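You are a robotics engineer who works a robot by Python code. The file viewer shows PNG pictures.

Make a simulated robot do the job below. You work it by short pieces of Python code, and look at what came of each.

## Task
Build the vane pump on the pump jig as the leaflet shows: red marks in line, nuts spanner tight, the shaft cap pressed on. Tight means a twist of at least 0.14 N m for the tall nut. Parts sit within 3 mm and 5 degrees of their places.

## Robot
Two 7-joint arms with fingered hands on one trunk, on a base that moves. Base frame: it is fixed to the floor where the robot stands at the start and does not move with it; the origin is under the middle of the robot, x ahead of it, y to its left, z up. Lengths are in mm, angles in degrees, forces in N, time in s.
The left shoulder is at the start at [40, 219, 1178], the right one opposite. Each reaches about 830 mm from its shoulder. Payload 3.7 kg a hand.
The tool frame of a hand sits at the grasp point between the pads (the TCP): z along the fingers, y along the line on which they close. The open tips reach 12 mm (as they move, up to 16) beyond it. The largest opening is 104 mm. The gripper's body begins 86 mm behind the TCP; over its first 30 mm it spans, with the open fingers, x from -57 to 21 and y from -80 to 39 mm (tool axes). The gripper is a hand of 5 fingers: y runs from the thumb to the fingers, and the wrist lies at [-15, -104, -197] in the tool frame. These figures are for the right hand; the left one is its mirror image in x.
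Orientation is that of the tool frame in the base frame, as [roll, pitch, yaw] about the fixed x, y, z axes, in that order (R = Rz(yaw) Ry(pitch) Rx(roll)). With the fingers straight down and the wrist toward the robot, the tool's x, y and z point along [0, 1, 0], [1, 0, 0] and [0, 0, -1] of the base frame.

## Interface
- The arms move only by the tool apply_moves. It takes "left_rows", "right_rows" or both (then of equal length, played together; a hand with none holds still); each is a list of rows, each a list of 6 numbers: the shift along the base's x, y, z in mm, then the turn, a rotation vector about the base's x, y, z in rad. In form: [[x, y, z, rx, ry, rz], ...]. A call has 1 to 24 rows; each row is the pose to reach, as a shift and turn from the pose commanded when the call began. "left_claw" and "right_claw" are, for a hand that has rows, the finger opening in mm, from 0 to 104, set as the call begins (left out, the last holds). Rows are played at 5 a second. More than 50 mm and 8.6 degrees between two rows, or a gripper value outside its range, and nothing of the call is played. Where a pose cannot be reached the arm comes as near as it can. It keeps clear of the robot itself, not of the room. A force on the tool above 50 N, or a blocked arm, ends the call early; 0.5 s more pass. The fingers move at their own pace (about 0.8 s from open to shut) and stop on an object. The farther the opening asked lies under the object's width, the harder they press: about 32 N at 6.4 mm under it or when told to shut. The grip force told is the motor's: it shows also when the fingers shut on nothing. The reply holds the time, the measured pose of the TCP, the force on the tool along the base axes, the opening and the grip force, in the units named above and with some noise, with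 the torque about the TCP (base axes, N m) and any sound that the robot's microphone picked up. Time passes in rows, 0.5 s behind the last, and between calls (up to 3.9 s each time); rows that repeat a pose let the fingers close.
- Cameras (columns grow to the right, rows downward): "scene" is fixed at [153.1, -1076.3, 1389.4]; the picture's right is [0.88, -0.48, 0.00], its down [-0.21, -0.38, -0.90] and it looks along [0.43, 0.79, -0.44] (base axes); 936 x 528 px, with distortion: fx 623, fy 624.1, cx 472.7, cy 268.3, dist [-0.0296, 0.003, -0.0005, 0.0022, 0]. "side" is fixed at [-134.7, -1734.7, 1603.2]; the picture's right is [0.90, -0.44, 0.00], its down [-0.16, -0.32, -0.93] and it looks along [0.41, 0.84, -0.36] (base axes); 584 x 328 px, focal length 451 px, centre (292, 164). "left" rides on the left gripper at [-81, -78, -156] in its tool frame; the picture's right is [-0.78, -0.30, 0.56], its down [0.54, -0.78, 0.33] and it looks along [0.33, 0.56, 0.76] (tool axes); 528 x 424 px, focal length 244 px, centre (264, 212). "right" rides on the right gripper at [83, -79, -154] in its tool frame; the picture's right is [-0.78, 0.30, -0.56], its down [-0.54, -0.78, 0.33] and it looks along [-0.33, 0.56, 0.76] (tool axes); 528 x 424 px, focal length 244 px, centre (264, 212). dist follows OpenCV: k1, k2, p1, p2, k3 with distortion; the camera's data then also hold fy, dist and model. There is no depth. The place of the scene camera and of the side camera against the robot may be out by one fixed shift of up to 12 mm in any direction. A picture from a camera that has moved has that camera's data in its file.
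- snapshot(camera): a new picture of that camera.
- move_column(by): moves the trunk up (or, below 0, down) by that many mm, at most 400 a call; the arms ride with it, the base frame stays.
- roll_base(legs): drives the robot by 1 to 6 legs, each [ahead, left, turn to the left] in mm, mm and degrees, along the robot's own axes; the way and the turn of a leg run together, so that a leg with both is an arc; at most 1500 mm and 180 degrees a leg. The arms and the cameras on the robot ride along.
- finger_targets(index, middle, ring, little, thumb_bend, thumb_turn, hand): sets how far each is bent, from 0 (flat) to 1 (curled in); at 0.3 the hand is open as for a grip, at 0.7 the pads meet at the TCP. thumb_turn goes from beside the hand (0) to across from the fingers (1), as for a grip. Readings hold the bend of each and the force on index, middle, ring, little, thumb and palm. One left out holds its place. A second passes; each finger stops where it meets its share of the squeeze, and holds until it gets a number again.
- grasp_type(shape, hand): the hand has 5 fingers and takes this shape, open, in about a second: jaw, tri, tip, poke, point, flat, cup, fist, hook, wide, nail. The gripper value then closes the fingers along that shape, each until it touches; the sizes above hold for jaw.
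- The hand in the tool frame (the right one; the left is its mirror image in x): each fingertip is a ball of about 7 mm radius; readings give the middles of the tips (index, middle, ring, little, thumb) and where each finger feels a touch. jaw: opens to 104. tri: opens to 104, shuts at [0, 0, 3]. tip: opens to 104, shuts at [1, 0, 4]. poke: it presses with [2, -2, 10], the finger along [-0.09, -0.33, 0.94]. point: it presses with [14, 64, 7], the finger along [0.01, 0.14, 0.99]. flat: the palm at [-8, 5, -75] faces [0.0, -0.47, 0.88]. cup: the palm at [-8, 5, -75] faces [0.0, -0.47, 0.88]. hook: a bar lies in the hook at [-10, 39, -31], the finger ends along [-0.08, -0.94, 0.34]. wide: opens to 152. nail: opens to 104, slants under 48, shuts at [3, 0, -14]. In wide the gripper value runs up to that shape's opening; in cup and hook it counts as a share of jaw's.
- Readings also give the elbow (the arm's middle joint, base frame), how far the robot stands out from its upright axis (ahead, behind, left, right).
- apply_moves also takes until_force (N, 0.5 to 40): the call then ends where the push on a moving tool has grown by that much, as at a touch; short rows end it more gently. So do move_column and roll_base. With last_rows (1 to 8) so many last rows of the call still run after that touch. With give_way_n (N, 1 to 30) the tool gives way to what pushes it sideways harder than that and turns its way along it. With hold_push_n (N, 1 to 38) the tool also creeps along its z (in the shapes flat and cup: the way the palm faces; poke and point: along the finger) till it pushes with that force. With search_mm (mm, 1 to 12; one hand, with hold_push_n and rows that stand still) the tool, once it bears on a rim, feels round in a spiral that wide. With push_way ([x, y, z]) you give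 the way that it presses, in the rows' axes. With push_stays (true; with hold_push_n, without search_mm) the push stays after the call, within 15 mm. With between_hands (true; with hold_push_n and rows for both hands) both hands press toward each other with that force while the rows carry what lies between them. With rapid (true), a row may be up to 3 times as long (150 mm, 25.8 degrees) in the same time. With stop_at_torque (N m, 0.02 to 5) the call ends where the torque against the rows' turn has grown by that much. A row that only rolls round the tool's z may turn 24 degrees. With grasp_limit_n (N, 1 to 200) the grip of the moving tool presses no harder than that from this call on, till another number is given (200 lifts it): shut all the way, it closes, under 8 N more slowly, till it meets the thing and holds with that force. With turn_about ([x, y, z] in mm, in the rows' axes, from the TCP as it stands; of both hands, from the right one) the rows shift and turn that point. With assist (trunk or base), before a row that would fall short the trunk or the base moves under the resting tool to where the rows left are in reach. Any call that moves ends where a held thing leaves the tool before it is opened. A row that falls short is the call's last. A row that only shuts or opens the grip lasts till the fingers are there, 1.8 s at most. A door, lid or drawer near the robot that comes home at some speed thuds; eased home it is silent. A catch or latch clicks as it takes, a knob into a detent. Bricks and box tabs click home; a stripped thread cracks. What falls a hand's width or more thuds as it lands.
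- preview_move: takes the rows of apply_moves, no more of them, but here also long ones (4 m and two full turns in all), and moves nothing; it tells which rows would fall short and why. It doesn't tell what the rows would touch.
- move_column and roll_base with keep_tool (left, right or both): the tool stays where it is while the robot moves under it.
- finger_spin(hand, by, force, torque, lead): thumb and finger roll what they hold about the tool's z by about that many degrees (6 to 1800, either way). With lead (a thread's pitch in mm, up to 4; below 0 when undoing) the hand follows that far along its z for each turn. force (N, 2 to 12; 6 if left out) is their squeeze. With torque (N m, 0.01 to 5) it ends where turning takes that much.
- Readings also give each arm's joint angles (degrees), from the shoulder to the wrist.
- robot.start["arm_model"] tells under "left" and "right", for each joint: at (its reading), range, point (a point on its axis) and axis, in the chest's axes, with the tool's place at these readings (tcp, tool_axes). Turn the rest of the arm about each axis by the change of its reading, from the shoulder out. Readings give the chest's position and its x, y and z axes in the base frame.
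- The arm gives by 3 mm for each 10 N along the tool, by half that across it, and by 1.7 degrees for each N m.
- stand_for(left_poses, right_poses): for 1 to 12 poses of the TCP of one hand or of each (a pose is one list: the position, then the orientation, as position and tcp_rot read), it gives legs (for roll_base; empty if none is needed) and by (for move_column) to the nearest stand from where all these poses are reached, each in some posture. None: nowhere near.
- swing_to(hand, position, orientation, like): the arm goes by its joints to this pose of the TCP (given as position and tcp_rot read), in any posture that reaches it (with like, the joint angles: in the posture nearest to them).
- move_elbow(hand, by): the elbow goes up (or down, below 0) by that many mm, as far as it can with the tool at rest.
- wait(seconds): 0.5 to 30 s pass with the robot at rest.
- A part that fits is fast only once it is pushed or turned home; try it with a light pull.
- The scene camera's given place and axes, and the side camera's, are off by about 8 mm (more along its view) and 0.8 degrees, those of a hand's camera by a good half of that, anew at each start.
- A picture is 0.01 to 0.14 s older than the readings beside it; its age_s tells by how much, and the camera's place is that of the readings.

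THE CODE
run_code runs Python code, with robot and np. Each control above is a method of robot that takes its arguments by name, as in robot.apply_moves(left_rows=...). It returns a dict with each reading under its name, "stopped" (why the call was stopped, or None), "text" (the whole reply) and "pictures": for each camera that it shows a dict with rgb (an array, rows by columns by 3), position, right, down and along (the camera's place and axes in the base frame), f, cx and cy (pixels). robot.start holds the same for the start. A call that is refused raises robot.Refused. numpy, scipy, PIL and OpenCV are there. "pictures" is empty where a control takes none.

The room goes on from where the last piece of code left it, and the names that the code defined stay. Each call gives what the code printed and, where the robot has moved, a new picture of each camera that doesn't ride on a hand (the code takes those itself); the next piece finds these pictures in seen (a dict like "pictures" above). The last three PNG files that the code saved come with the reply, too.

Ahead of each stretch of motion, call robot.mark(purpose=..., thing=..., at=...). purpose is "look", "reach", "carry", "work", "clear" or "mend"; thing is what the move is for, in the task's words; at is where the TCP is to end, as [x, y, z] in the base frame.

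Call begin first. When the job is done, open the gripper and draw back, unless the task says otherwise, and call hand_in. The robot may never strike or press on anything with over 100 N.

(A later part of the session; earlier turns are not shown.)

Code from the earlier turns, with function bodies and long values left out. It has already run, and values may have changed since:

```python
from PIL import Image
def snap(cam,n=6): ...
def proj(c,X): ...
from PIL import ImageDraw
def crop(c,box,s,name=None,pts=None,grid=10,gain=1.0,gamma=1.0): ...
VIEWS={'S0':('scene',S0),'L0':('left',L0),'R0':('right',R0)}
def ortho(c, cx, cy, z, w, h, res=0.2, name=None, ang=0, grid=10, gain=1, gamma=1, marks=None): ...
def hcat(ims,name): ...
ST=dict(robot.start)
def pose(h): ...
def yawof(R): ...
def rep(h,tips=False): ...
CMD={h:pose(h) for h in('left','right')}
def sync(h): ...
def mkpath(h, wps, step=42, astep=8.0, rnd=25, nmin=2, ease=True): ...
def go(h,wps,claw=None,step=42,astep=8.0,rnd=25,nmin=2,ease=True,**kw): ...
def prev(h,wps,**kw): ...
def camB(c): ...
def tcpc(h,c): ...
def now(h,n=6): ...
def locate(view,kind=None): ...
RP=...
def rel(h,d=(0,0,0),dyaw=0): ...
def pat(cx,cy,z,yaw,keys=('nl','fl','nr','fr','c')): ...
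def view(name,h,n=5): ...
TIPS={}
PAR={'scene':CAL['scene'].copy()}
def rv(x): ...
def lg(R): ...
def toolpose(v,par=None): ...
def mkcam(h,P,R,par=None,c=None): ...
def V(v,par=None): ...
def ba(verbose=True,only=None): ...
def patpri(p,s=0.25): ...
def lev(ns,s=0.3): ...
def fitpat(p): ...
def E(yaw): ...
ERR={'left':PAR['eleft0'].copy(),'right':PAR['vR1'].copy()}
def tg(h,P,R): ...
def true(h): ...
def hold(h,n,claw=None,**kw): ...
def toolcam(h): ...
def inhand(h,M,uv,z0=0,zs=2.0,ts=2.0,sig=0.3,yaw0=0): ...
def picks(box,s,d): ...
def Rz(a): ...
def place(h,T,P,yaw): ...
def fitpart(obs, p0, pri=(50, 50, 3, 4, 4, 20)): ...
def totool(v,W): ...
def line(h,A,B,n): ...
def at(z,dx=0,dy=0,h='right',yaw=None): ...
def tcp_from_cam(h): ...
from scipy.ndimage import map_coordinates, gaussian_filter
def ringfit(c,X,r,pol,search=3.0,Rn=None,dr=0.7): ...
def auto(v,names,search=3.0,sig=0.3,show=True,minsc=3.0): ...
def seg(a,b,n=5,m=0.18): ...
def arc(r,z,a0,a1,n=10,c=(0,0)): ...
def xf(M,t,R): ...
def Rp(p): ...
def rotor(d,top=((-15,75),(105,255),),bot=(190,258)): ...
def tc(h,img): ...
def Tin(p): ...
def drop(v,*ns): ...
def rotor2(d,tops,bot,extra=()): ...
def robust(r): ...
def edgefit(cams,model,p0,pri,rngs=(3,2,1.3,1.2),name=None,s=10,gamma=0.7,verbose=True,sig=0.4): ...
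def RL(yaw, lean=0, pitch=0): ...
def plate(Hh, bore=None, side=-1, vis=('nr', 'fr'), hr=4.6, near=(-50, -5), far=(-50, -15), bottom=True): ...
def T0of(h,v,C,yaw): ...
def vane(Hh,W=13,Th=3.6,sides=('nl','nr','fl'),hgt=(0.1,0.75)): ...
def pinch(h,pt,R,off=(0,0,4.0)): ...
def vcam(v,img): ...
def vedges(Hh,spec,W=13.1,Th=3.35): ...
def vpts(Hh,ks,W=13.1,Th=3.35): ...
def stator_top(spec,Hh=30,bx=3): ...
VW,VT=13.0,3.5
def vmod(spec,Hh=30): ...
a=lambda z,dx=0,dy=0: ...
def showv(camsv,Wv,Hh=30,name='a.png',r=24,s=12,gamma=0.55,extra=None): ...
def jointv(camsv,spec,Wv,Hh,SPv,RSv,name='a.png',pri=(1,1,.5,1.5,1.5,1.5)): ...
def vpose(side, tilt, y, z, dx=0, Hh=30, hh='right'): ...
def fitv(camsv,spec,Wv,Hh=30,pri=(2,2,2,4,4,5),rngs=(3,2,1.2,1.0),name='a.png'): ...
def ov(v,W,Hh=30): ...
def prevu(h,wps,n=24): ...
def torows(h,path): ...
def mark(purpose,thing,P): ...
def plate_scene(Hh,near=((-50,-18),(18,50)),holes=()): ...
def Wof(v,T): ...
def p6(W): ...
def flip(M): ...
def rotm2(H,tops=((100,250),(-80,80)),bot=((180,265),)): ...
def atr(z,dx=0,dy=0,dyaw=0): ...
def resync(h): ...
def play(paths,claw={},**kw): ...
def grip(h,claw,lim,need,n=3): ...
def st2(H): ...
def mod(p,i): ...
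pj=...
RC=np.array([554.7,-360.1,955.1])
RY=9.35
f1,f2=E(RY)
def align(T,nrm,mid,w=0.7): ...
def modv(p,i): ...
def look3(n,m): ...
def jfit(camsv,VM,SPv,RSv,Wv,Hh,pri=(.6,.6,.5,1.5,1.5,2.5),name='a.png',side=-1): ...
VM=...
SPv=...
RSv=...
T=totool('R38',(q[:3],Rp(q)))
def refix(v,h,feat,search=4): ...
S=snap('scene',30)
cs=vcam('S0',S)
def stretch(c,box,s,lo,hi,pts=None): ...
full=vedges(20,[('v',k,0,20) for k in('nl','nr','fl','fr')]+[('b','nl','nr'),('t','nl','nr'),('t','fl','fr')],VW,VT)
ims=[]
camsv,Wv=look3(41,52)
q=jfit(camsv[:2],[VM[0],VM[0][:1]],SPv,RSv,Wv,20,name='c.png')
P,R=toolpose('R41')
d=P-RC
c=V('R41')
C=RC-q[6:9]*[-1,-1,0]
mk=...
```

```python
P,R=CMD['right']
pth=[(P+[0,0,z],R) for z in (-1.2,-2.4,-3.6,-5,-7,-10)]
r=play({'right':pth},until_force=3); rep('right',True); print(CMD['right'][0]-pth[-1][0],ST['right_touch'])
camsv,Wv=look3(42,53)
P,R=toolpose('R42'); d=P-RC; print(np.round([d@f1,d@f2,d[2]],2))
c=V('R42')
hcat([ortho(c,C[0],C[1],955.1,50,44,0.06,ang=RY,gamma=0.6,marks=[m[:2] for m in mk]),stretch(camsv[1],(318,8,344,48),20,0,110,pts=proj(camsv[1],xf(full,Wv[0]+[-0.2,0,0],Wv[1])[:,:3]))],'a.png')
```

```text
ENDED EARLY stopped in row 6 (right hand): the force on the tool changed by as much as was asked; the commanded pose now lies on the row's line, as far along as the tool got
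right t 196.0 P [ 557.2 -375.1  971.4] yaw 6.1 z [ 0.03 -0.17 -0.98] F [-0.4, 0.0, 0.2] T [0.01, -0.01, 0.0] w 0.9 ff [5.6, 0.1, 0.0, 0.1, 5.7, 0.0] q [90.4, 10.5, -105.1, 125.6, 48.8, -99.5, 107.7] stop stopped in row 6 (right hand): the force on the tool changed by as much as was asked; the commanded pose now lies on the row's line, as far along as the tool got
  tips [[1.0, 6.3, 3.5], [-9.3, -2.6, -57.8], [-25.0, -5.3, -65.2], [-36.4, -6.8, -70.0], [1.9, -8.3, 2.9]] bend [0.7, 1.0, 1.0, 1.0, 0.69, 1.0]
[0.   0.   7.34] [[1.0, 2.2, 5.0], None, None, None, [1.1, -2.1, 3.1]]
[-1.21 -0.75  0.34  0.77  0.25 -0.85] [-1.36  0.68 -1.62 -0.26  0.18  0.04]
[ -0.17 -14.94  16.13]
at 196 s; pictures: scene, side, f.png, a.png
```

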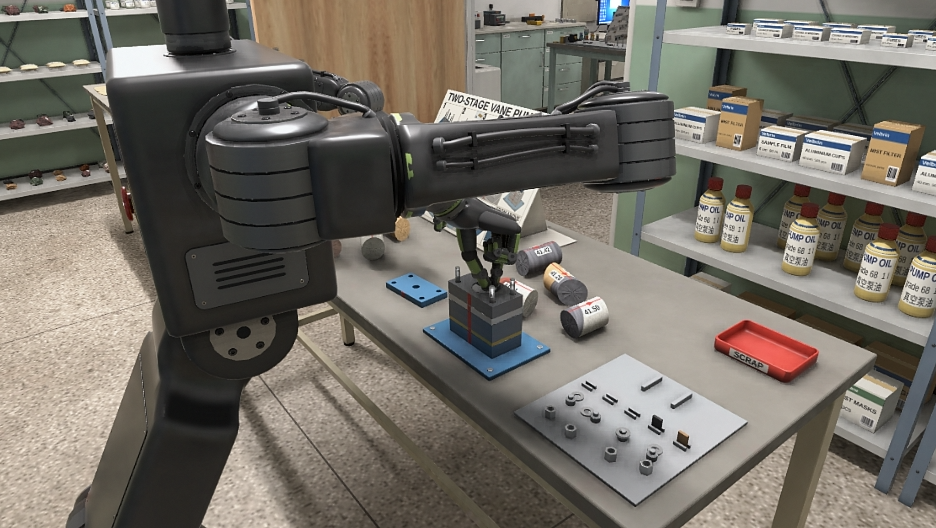

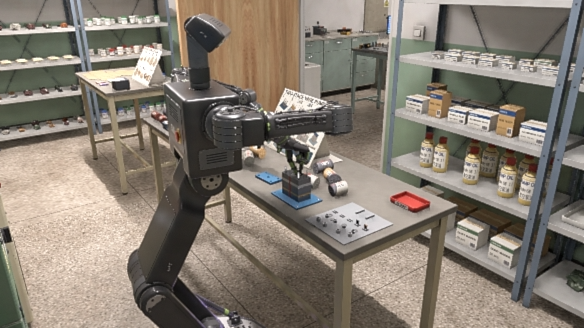

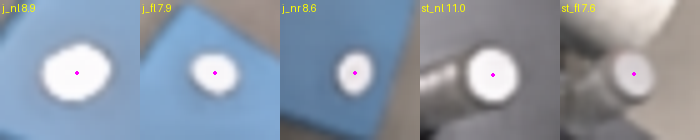

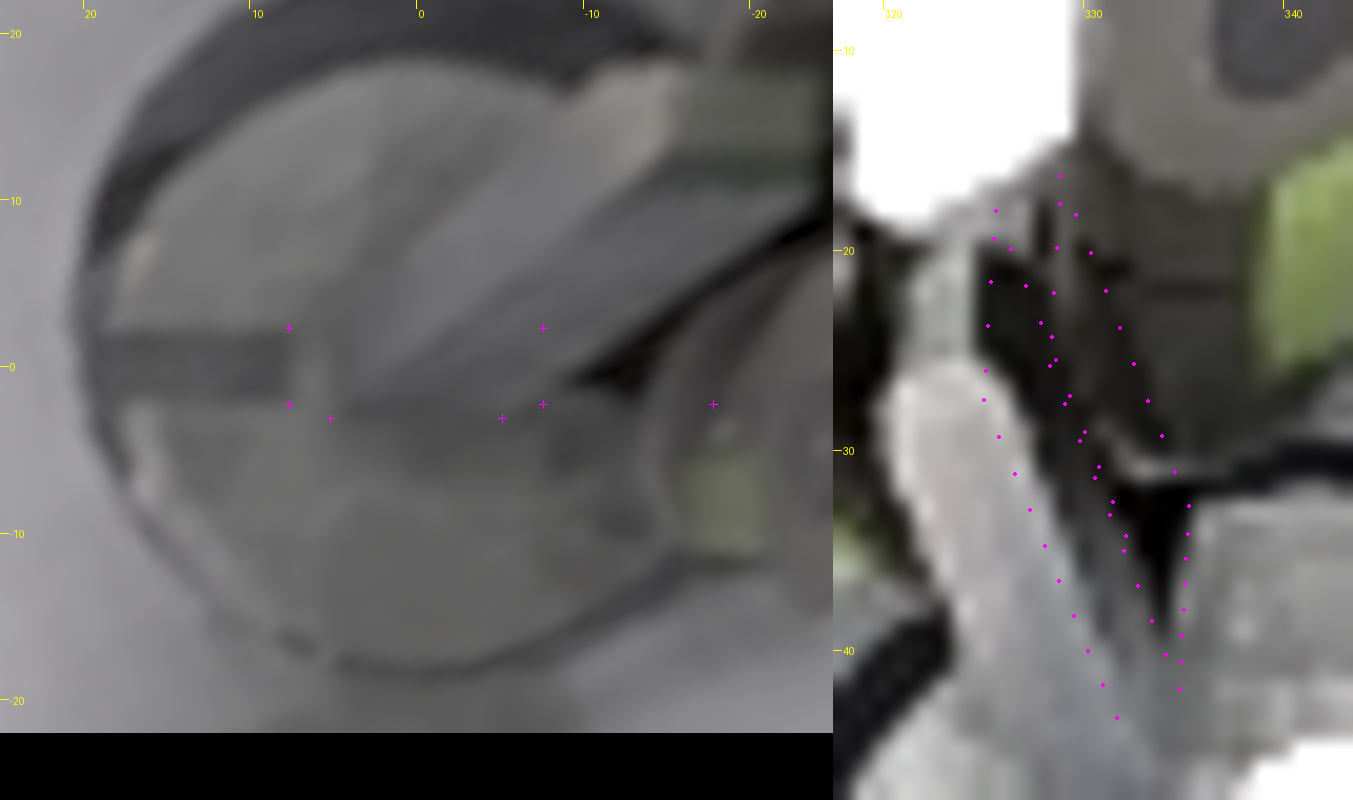

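```python
P,R=CMD['right']
pth=[(P+y*f2+[0,0,z],R) for y,z in ((0.7,0.2),(1.5,0.1),(1.5,-1),(1.2,-2.3),(0.9,-4),(0.6,-6),(0.5,-8))]
r=play({'right':pth},until_force=4); rep('right',True); print(CMD['right'][0]-pth[-1][0],ST['right_touch'])
camsv,Wv=look3(43,54)
P,R=toolpose('R43'); d=P-RC; print(np.round([d@f1,d@f2,d[2]],2))
c=V('R43')
hcat([ortho(c,C[0],C[1],955.1,50,44,0.06,ang=RY,gamma=0.6,marks=[m[:2] for m in mk]),stretch(camsv[1],(318,8,344,48),20,0,110,pts=proj(camsv[1],xf(full,Wv[0]+[-0.2,0,0],Wv[1])[:,:3]))],'a.png')
```

```text
ENDED EARLY stopped in row 7 (right hand): the force on the tool changed by as much as was asked; the commanded pose now lies on the row's line, as far along as the tool got
right t 197.8 P [ 557.1 -373.4  971.4] yaw 6.1 z [ 0.03 -0.17 -0.98] F [0.9, -0.2, -0.5] T [-0.02, -0.04, 0.01] w 0.9 ff [6.2, 0.0, 0.0, 0.0, 5.5, 0.0] q [90.1, 10.3, -105.1, 125.4, 48.6, -99.6, 107.7] stop stopped in row 7 (right hand): the force on the tool changed by as much as was asked; the commanded pose now lies on the row's line, as far along as the tool got
  tips [[1.0, 6.3, 3.5], [-9.3, -2.6, -57.8], [-25.0, -5.3, -65.2], [-36.4, -6.8, -70.0], [1.9, -8.3, 2.9]] bend [0.69, 1.0, 1.0, 1.0, 0.69, 1.0]
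[-0.16  0.99  7.76] [[0.6, 2.2, 4.3], None, None, None, [1.0, -1.7, 3.5]]
[-1.26 -1.47 -0.12  0.74  0.21 -0.83] [-1.32  0.62 -1.55 -0.25  0.17  0.04]
[ -0.34 -14.13  15.42]
at 198 s; pictures: scene, side, f.png, a.png
```

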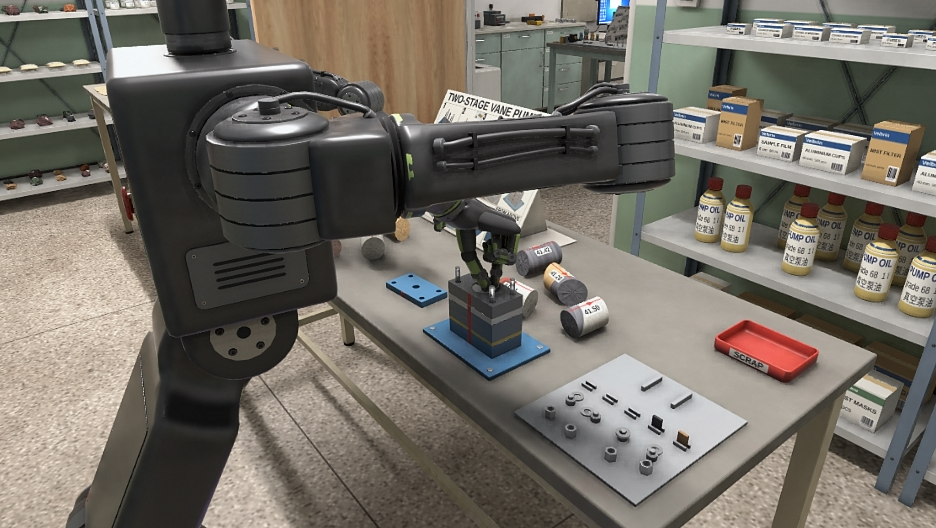

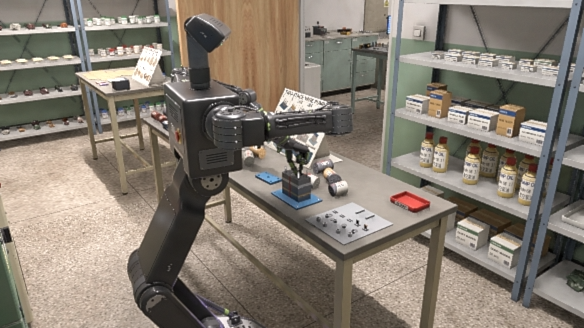

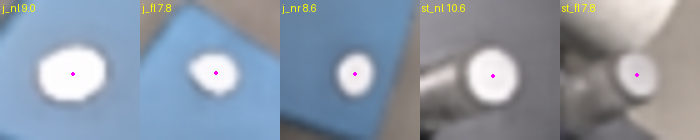

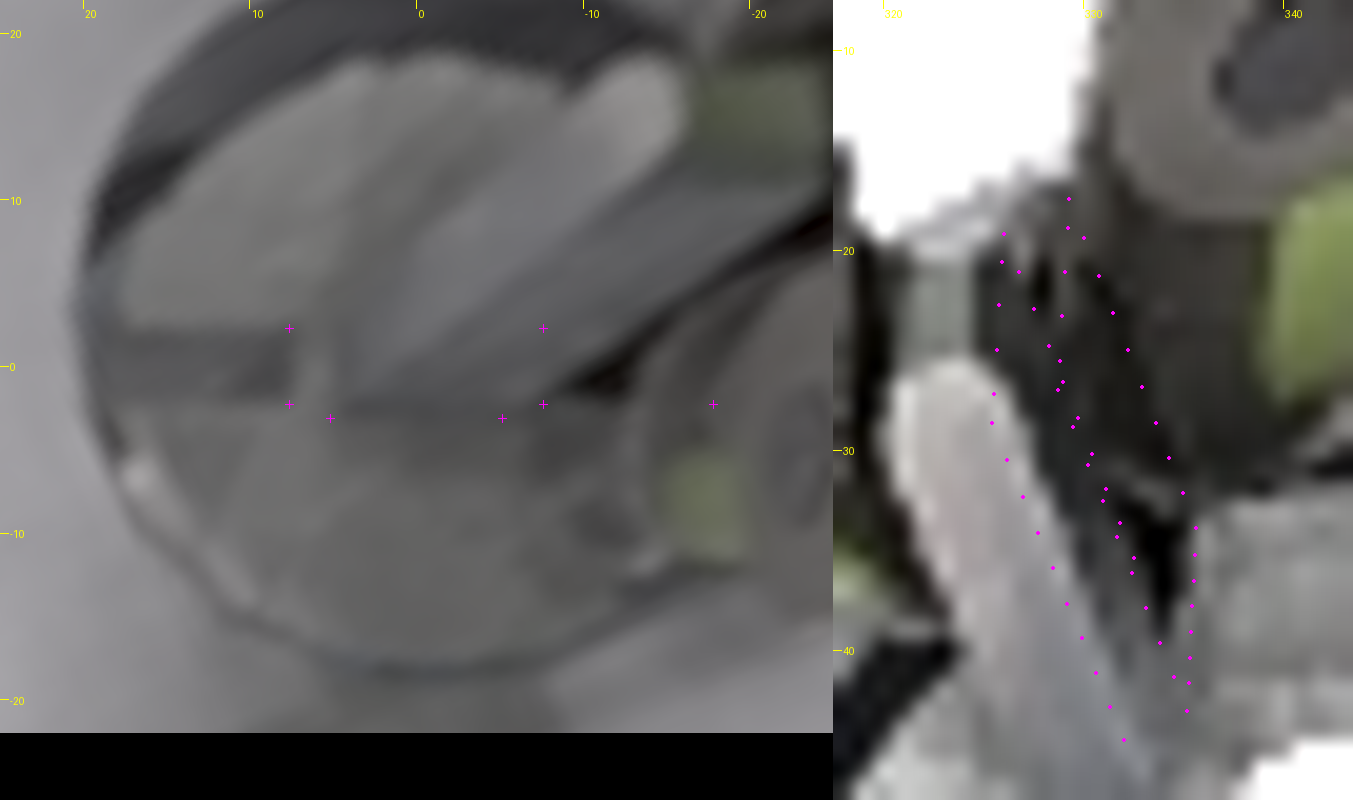

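```python
view('R43','right',30)
b=(228,243,264,279); o=Image.new('RGB',(36*17*3,36*17*2))
for i,v in enumerate(('R37','R38','R40','R41','R42','R43')):
    im=stretch(V(v),b,17,0,130 if v!='R37' else 200); ImageDraw.Draw(im).text((300,300),v,fill=(255,0,0)); o.paste(im,(612*(i%3),612*(i//3)))
o.save('a.png')
S=snap('scene',30); cs=vcam('S0',S); stretch(cs,(465,255,515,305),18,0,200).save('b.png')
d=snap('side',20); crop(d,(280,150,320,190),20,'c.png')
```

```text
at 198 s; pictures: a.png, b.png, c.png
```

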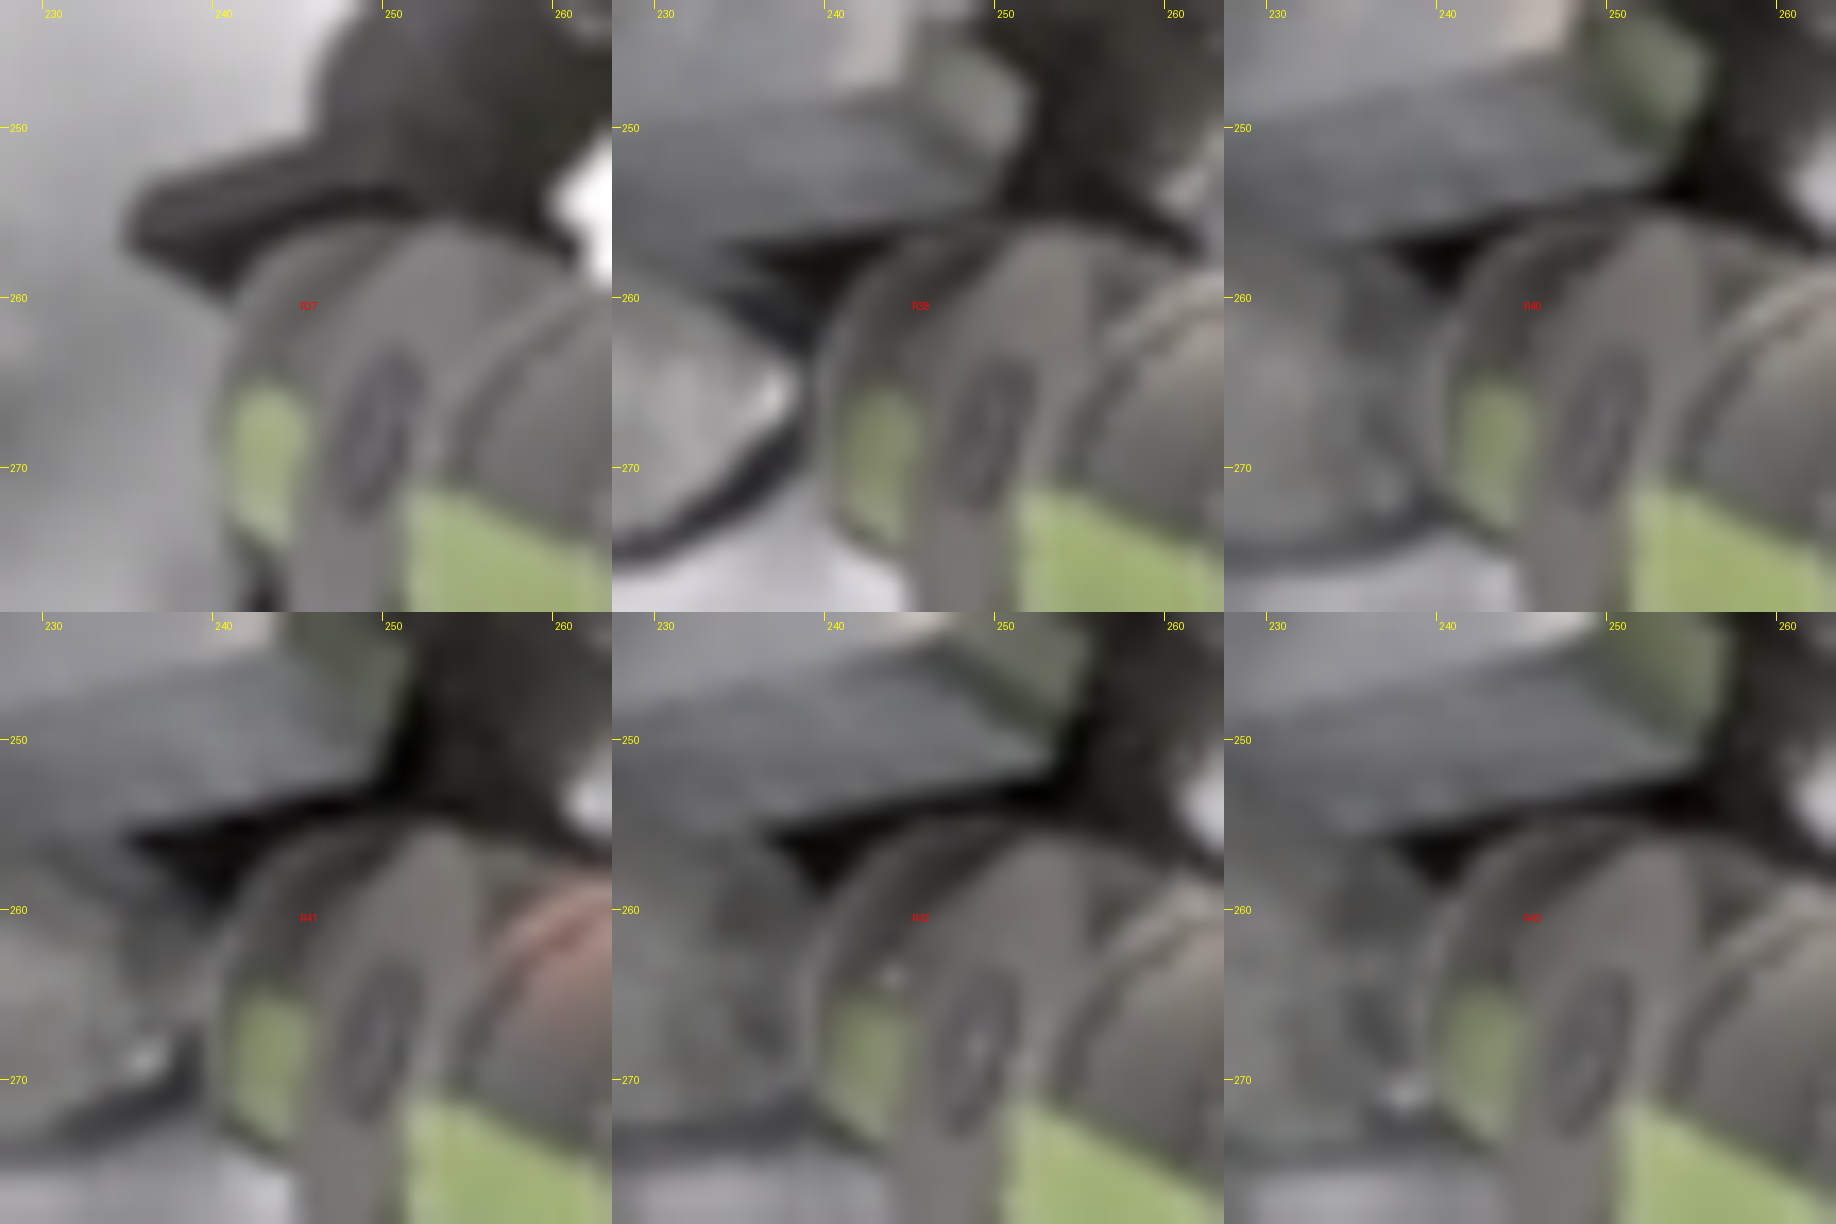

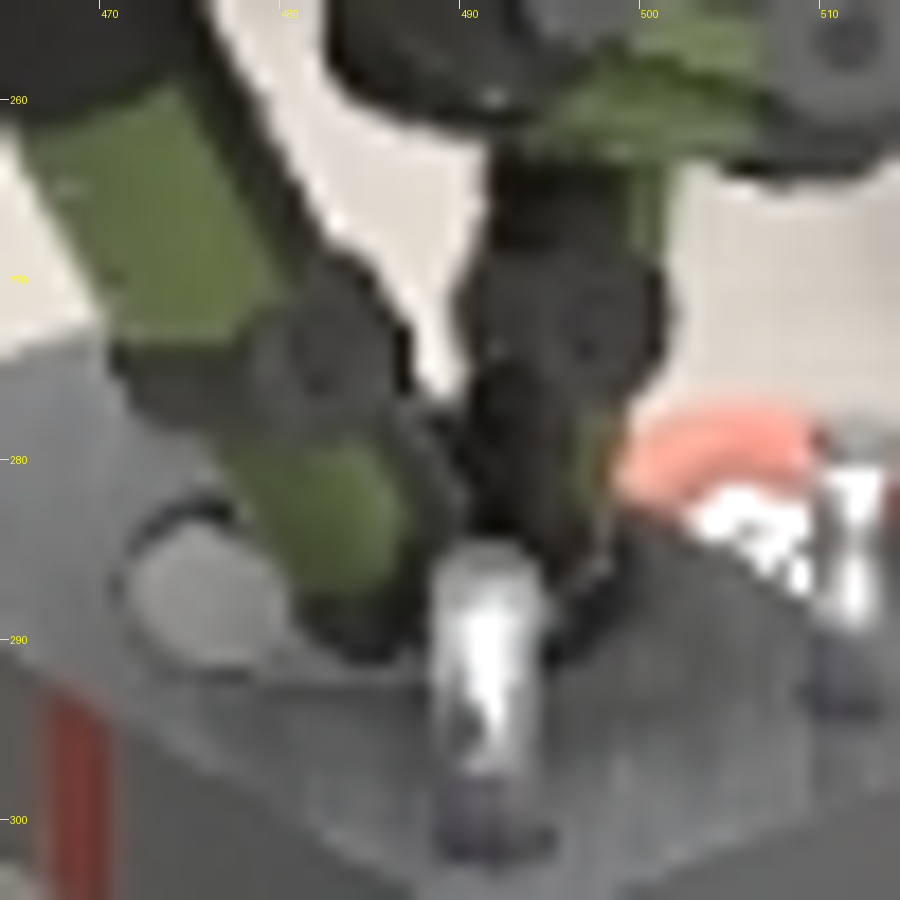

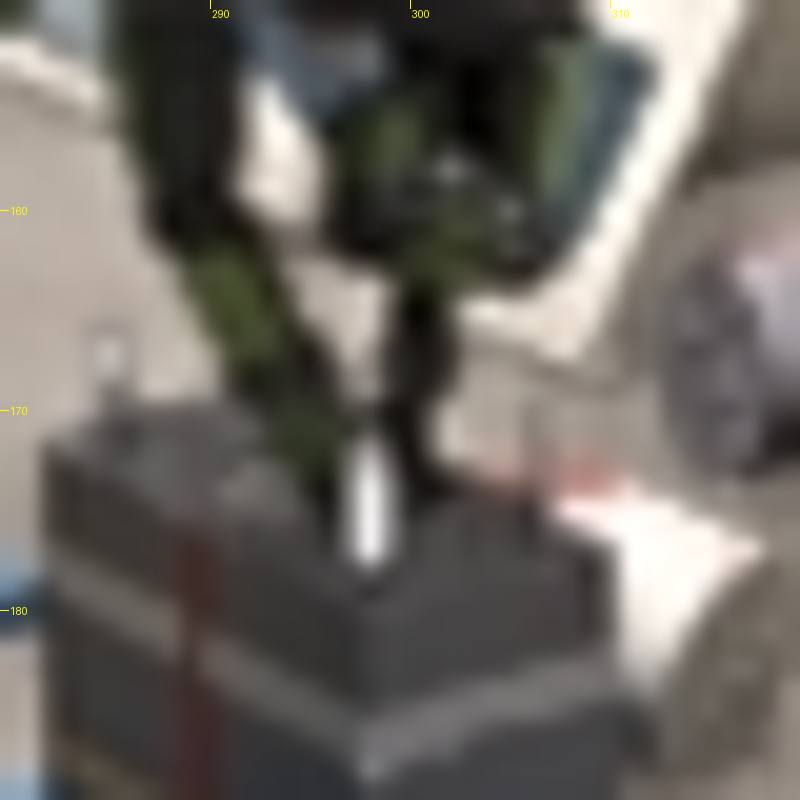

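```python
def prof(c,Y,Xs,z=955.1,C=RC):
    Pn=np.array([C[:2].tolist()+[z]])+Xs[:,None]*f1+Y*f2; u=proj(c,Pn)
    return map_coordinates(c['rgb'].mean(2),[u[:,1],u[:,0]],order=3)
import matplotlib
matplotlib.use('Agg')
```

```text
Traceback (most recent call last):
  File "code137", line 4, in <module>
    import matplotlib
ModuleNotFoundError: No module named 'matplotlib'
at 198 s; pictures: none, as the robot has not moved
```

```python
np.set_printoptions(linewidth=250)
Xs=np.arange(-5,4.1,0.5); print('X    ',Xs)
for v in ('R39','R40','R41','R42','R43'):
    c=V(v); print(v)
    for Y in (15,11,-7,-8.5,-10,-11.5,-13):
        print('%5.1f'%Y,np.round(prof(c,Y,Xs)).astype(int))
```

```text
X     [-5.  -4.5 -4.  -3.5 -3.  -2.5 -2.  -1.5 -1.  -0.5  0.   0.5  1.   1.5  2.   2.5  3.   3.5  4. ]
R39
 15.0 [52 52 53 54 53 50 45 42 43 44 43 40 38 39 46 56 64 66 67]
 11.0 [53 55 58 60 57 49 39 35 35 37 38 37 37 40 47 56 63 66 67]
 -7.0 [39 37 34 31 25 21 24 35 41 40 39 40 42 44 45 46 48 49 50]
 -8.5 [29 29 30 30 25 16 10 12 21 30 36 40 41 41 41 41 43 45 47]
-10.0 [32 32 32 31 27 18 10  5  5  8 16 28 40 46 45 42 41 41 43]
-11.5 [36 35 34 32 27 18  9  4  4  4  4  9 19 31 39 39 37 36 36]
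-13.0 [45 42 40 37 33 26 19 14 10  8  6  5  5  9 17 26 31 33 33]
R40
 15.0 [54 56 58 59 58 52 46 44 45 45 44 41 38 39 46 57 66 69 68]
 11.0 [55 56 57 59 58 51 42 36 37 38 39 39 39 41 48 57 64 67 69]
 -7.0 [42 41 38 34 30 30 33 40 46 46 45 44 45 46 47 49 50 51 52]
 -8.5 [30 29 28 29 31 32 30 25 28 35 40 42 43 43 43 44 46 48 50]
-10.0 [29 28 28 29 30 31 28 19 12 13 22 33 41 46 46 45 44 44 46]
-11.5 [32 32 31 29 27 25 21 14  7  4  4 11 22 36 45 46 44 42 42]
-13.0 [42 40 38 35 31 26 20 13  7  5  4  2  4 11 21 31 37 38 39]
R41
 15.0 [59 56 55 55 54 50 46 44 44 45 44 44 42 44 52 63 69 71 71]
 11.0 [56 58 61 63 59 48 38 35 36 38 39 39 40 45 54 64 70 71 72]
 -7.0 [43 43 39 34 31 31 34 39 45 46 46 45 46 47 48 50 51 52 53]
 -8.5 [44 42 37 32 31 33 35 36 39 42 45 47 48 48 48 48 49 51 52]
-10.0 [46 44 39 32 29 32 34 34 30 25 25 33 43 50 52 51 49 48 49]
-11.5 [35 34 33 29 28 29 31 32 27 17  7  7 19 34 47 51 49 47 47]
-13.0 [31 31 30 29 26 23 22 22 19 14  9  6  6 10 19 31 41 46 49]
R42
 15.0 [58 56 56 57 57 53 47 43 43 43 42 41 40 42 50 61 67 68 67]
 11.0 [55 55 57 59 58 50 40 36 37 39 39 38 38 43 53 63 68 69 70]
 -7.0 [36 36 34 32 31 33 37 40 42 43 43 44 45 45 46 47 49 50 50]
 -8.5 [27 27 27 29 32 34 31 25 25 31 42 48 48 45 43 44 46 47 48]
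-10.0 [28 27 28 28 30 30 26 16  6  8 19 33 43 45 44 43 43 45 47]
-11.5 [31 30 28 27 25 21 15  8  3  2  3  8 16 27 35 41 43 44 44]
-13.0 [39 37 35 32 27 21 14  8  5  4  3  3  4  6 13 24 36 43 43]
R43
 15.0 [52 53 55 57 56 53 49 46 45 45 44 42 41 42 49 61 68 68 68]
 11.0 [55 55 58 60 58 50 40 36 37 39 40 40 40 43 50 59 65 68 69]
 -7.0 [28 29 30 29 28 27 30 37 42 42 41 40 42 44 46 48 49 51 51]
 -8.5 [27 27 28 30 31 29 21 16 21 30 36 41 42 43 43 44 46 48 49]
-10.0 [29 28 29 29 28 24 14  6  4  8 18 31 42 46 45 43 42 44 46]
-11.5 [38 36 33 31 27 20 10  5  4  3  4  9 19 30 37 38 38 38 41]
-13.0 [44 43 41 42 43 38 31 26 24 21 17 12  8  9 15 25 33 38 40]
at 198 s; pictures: none, as the robot has not moved
```

```python
P,R=CMD['right']; ERR['right']=PAR['vR43'].copy()
tgt=(P-5*f1-1*f2+[0,0,8],R)
mark('mend','short black vane',tgt)
r=play({'right':[(P+[0,0,3],R),(P-1*f1+[0,0,6.5],R),tgt]}); rep('right',True)
camsv,Wv=look3(44,55); view('R44','right',25); view('L55','left',25); camsv[:2]=[V('R44'),V('L55')]
P,R=toolpose('R44'); d=P-RC; print(np.round([d@f1,d@f2,d[2]],2))
M=xf(full,Wv[0]+[-0.2,0,0],Wv[1])[:,:3]
o=Image.new('RGB',(1700,1500))
for j,pts in enumerate((False,True)):
    o.paste(stretch(camsv[0],(226,240,266,274),21,0,140,pts=proj(camsv[0],M) if pts else None),(0,750*j))
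    o.paste(stretch(camsv[1],(318,6,352,46),18,0,140,pts=proj(camsv[1],M) if pts else None),(860,750*j))
o.save('a.png')
```

```text
right t 199.4 P [ 552.2 -376.3  979.4] yaw 6.1 z [ 0.03 -0.17 -0.98] F [-0.5, 0.0, 0.1] T [-0.02, 0.0, 0.03] w 1.8 ff [5.3, 0.0, 0.0, 0.1, 5.4, 0.0] q [90.8, 10.7, -103.8, 126.9, 50.0, -100.8, 107.8] stop None
  tips [[1.0, 6.3, 3.5], [-9.3, -2.6, -57.8], [-25.0, -5.3, -65.2], [-36.4, -6.8, -70.0], [-0.2, -8.1, 2.3]] bend [0.7, 1.0, 1.0, 1.0, 0.69, 1.0]
[-0.76 -2.21  0.89  0.78  0.2  -0.89] [-1.54  0.27 -1.5  -0.24  0.16  0.03]
[ -4.96 -15.94  24.43]
at 199 s; pictures: scene, side, f.png, a.png
```

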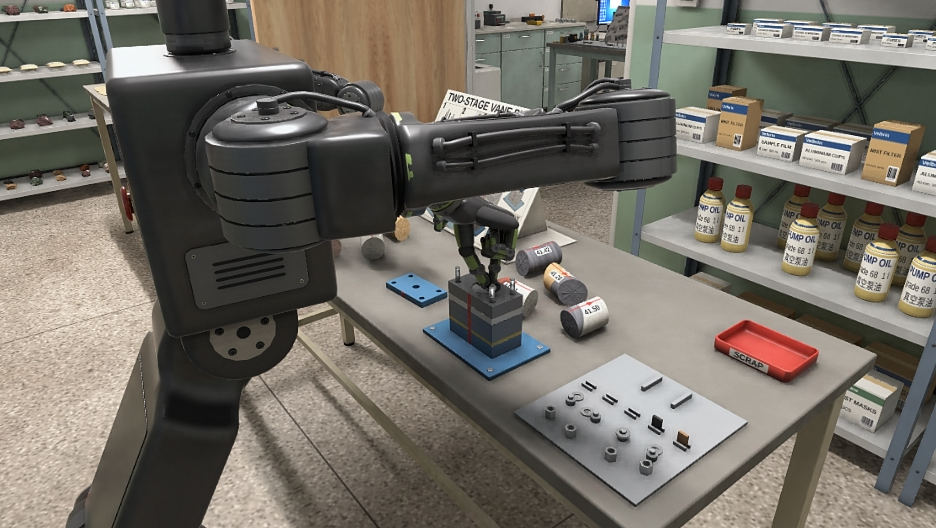

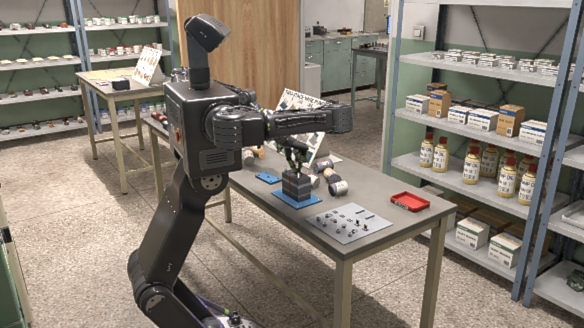

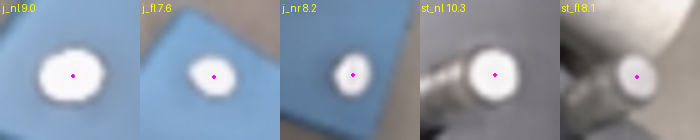

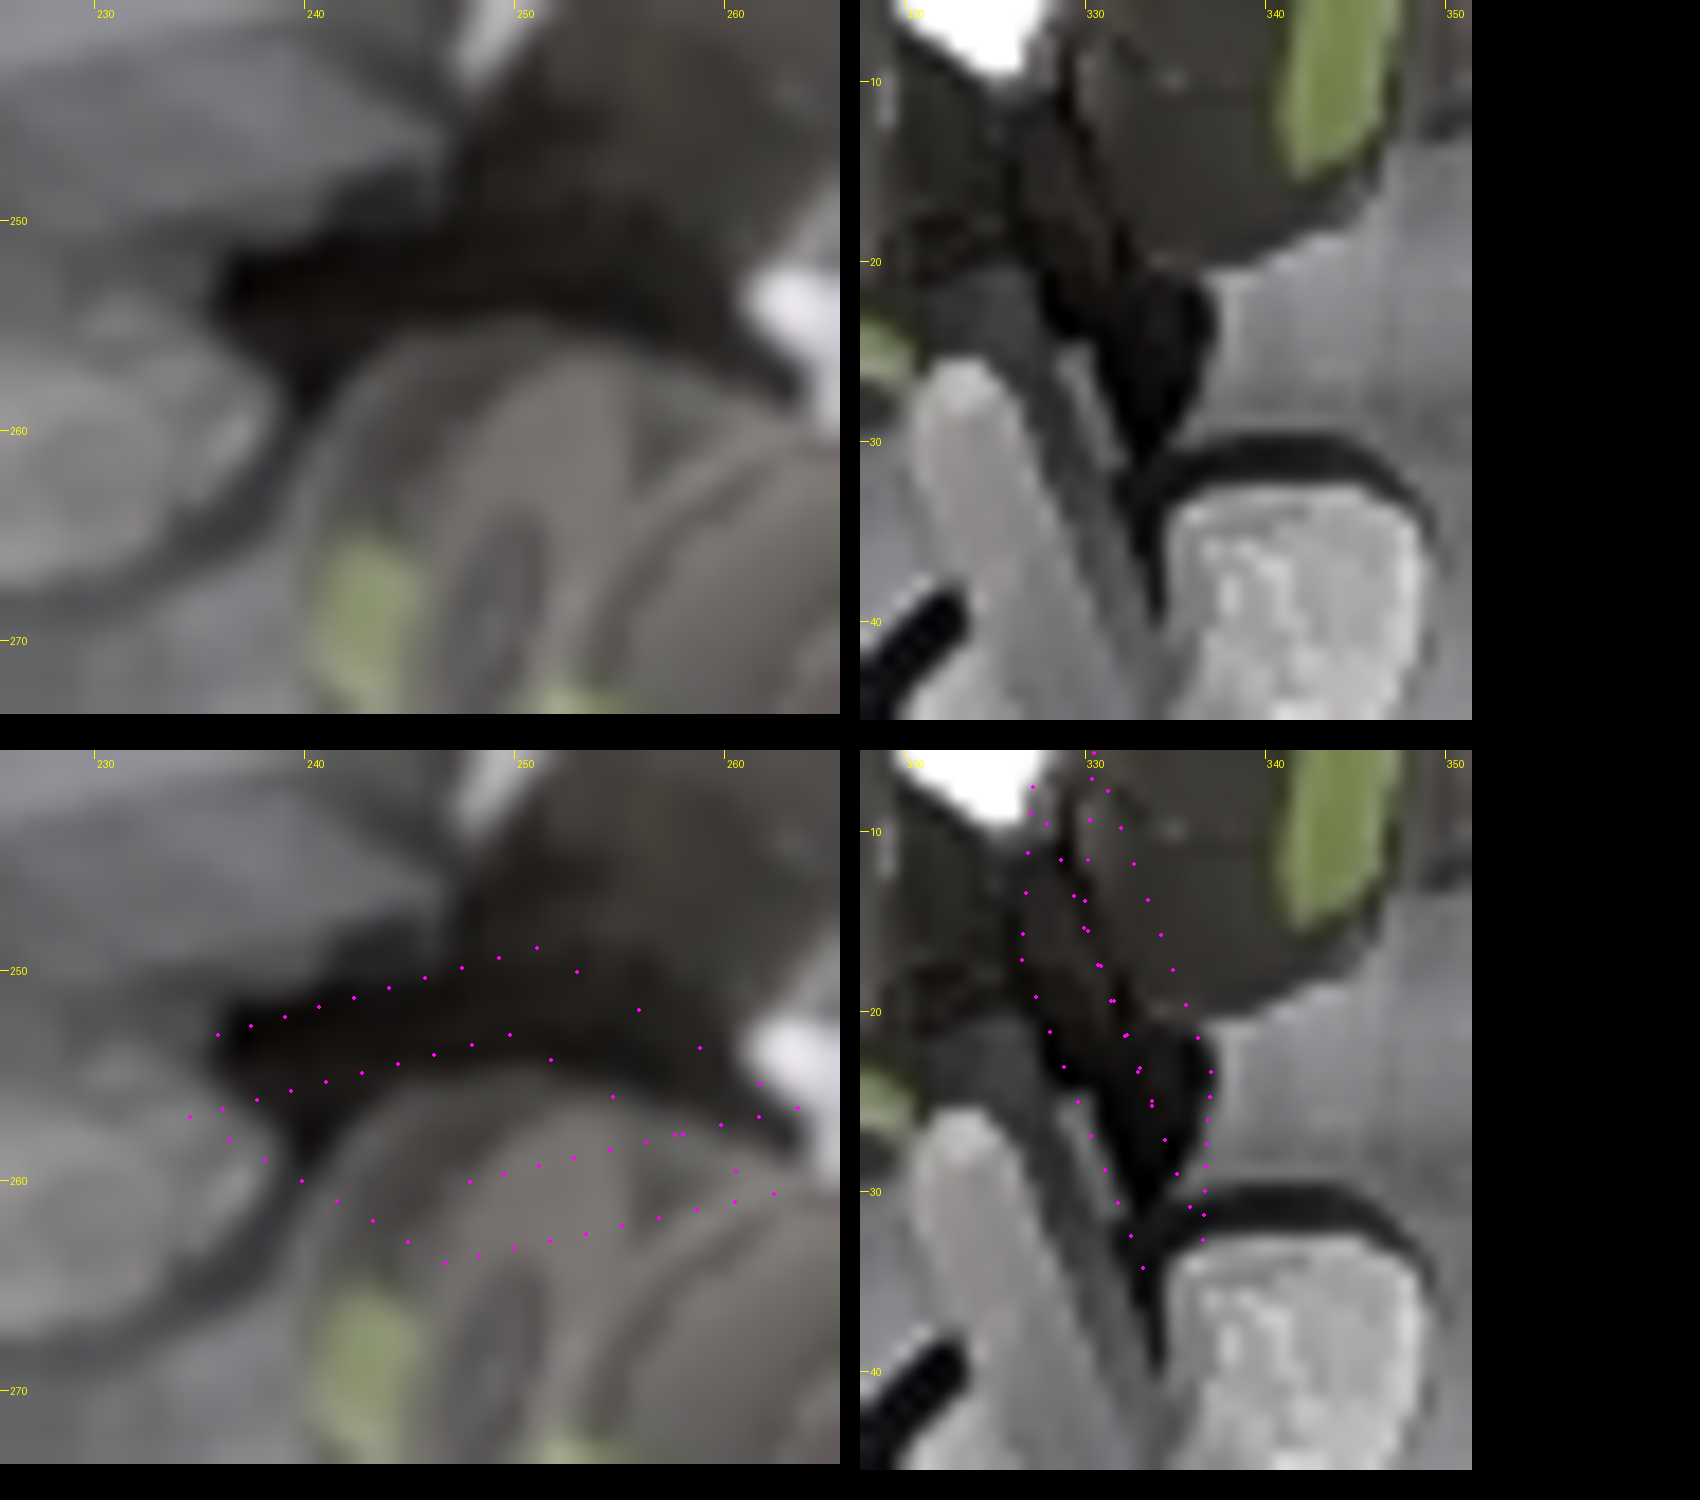

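```python
t2=VT/2
VMb=[np.vstack([seg((-t2,6.5,-20),(-t2,2,-20),4,.2),seg((-t2,6.5,-20),(t2,6.5,-20),3,.25),seg((t2,6.5,-19),(t2,6.5,-14),4,0)]),
     np.vstack([seg((-t2,-6.5,-20),(-t2,4,-20),7,.15),seg((-t2,-6.5,-19.3),(-t2,-6.5,-18),2,0),seg((t2,6.5,-19),(t2,6.5,-14.5),4,0)])]
W0=(Wv[0]+0.3*f1+[0,0,1.0],Rz(-7)@Wv[1])
SPw=[[('e',(-29,52.5),(29,52.5)),('e',(-29,50),(-29,-10)),('b',20,130),('b',190,250)],SPv[1]]
RSw=[[arc(17.95,0,15,80,8),arc(17.95,0,100,130,4),arc(17.95,0,215,255,4),seg((2.26,7.62,0),(2.26,17.5,0),4),seg((-2.26,7.62,0),(-2.26,17.5,0),4)],RSv[1]]
n=2
def mod(p,i):
    sh=p[6+3*i:9+3*i]
    return np.vstack([xf(VMb[i],p[:3]+sh,Rp(p)),xf(stator_top(SPw[i]),pj[:3]+sh,Rz(pj[3])),xf(np.vstack(RSw[i]),pj[4:7]+sh,Rz(pj[7]))])
q=edgefit(camsv[:2],mod,p6(W0)+[0]*6,[1.0,1.5,1.5,8,4,8]+[.4]*6,rngs=(2,1.5,1.2,1.0),gamma=0.8,sig=0.35)
for nm,yy in (('inner',VW/2),('outer',-VW/2)):
    d=q[:3]+Rp(q)@[0,yy,-20]-RC; print(nm,'corner X,Y,Z',np.round([d@f1,d@f2,d[2]],2))
Tn=totool('R44',(q[:3],Rp(q))); print('tips in vane frame',[np.round(Tn[1].T@(TIPS['R44'][k]-Tn[0]),1) for k in(0,4)])
hcat([stretch(camsv[0],(226,240,266,274),21,0,140,pts=proj(camsv[0],np.vstack([mod(q,0)[:,:3]]))),stretch(camsv[1],(318,6,352,46),18,0,140,pts=proj(camsv[1],np.vstack([mod(q,1)[:,:3],xf(full,q[:3]+q[9:12],Rp(q))[::2,:3]])))],'a.png')
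```

```text
edgefit [ 552.63 -377.41  984.15    8.73    2.41    7.61   -0.3     0.38    0.34   -0.34   -0.12    0.13] 
   sd [0.68 0.75 0.55 3.15 2.13 1.4  0.13 0.1  0.27 0.14 0.27 0.22] rms px 0.27
inner corner X,Y,Z [-5.38 -7.27 10.28]
outer corner X,Y,Z [ -5.81 -20.11   8.31]
tips in vane frame [array([ 6.6, -0.2, -7.9]), array([-7.9, -0.7, -7.3])]
at 199 s; pictures: a.png
```

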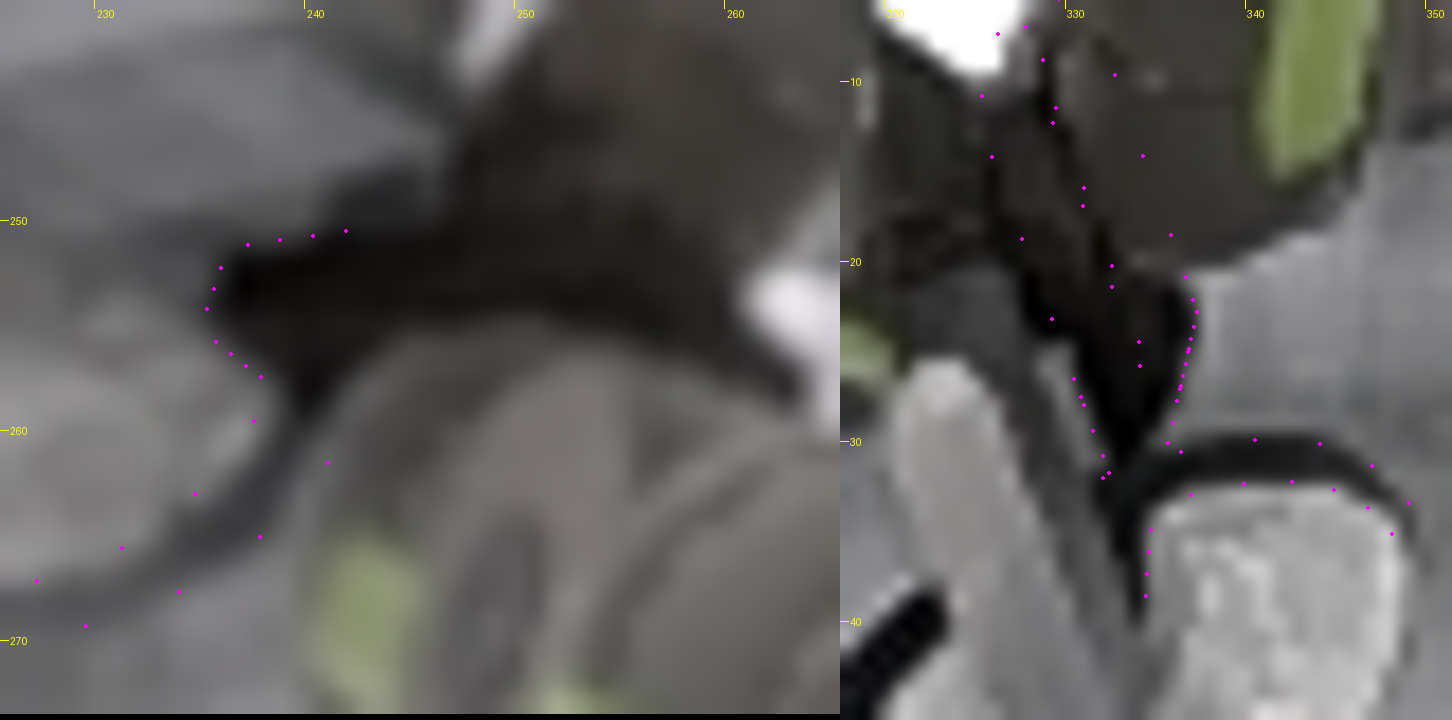

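```python
ERR['right']=PAR['vR44'].copy(); T=Tn
P,R=CMD['right']
oc=q[:3]+Rp(q)@[0,-VW/2,-20]-RC; oX,oY,oZ=oc@f1,oc@f2,oc[2]
ic=q[:3]+Rp(q)@[0,-3,-20]-RC; mX=ic@f1
R1=Rz(1.5)@R
P1=P+(0.0-mX)*f1+(-21.5-oY)*f2+[0,0,0.8-oZ]
mark('work','short black vane',P1+[0,0,-6])
r=play({'right':[(P+(P1-P)*[.6,.6,.3],R1),(P1+[0,0,1.5],R1),(P1,R1)]},grasp_limit_n=11); rep('right',True)
camsv,Wv=look3(45,56)
P,R=toolpose('R45'); d=P-RC; print(np.round([d@f1,d@f2,d[2]],2))
for nm,yy in (('inner',VW/2),('outer',-VW/2)):
    d=Wv[0]+Wv[1]@[0,yy,-20]-RC; print(nm,'corner X,Y,Z',np.round([d@f1,d@f2,d[2]],2))
M=xf(full,Wv[0]+[-0.3,0,0],Wv[1])[:,:3]
hcat([stretch(camsv[0],(226,240,266,274),21,0,140,pts=proj(camsv[0],M)),stretch(camsv[1],(318,6,352,46),18,0,140,pts=proj(camsv[1],M))],'a.png')
```

```text
right t 200.2 P [ 558.7 -376.9  972.2] yaw 7.6 z [ 0.04 -0.17 -0.98] F [1.4, 0.6, -0.1] T [-0.04, 0.0, 0.02] w 0.0 ff [9.9, 0.0, 0.1, 0.0, 9.9, 0.0] q [90.4, 11.6, -104.9, 126.2, 48.2, -98.6, 105.8] stop None
  tips [[1.0, 6.3, 3.5], [-9.3, -2.6, -57.8], [-25.0, -5.3, -65.2], [-36.4, -6.8, -70.0], [0.3, -7.3, 2.0]] bend [0.7, 1.0, 1.0, 1.0, 0.69, 1.0]
[-0.46 -2.31  1.5   0.74  0.3  -0.82] [-1.47  0.3  -1.47 -0.25  0.15  0.03]
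[  1.01 -17.48  17.53]
inner corner X,Y,Z [ 0.34 -8.83  3.38]
outer corner X,Y,Z [  0.25 -21.68   1.41]
at 200 s; pictures: scene, side, f.png, a.png
```

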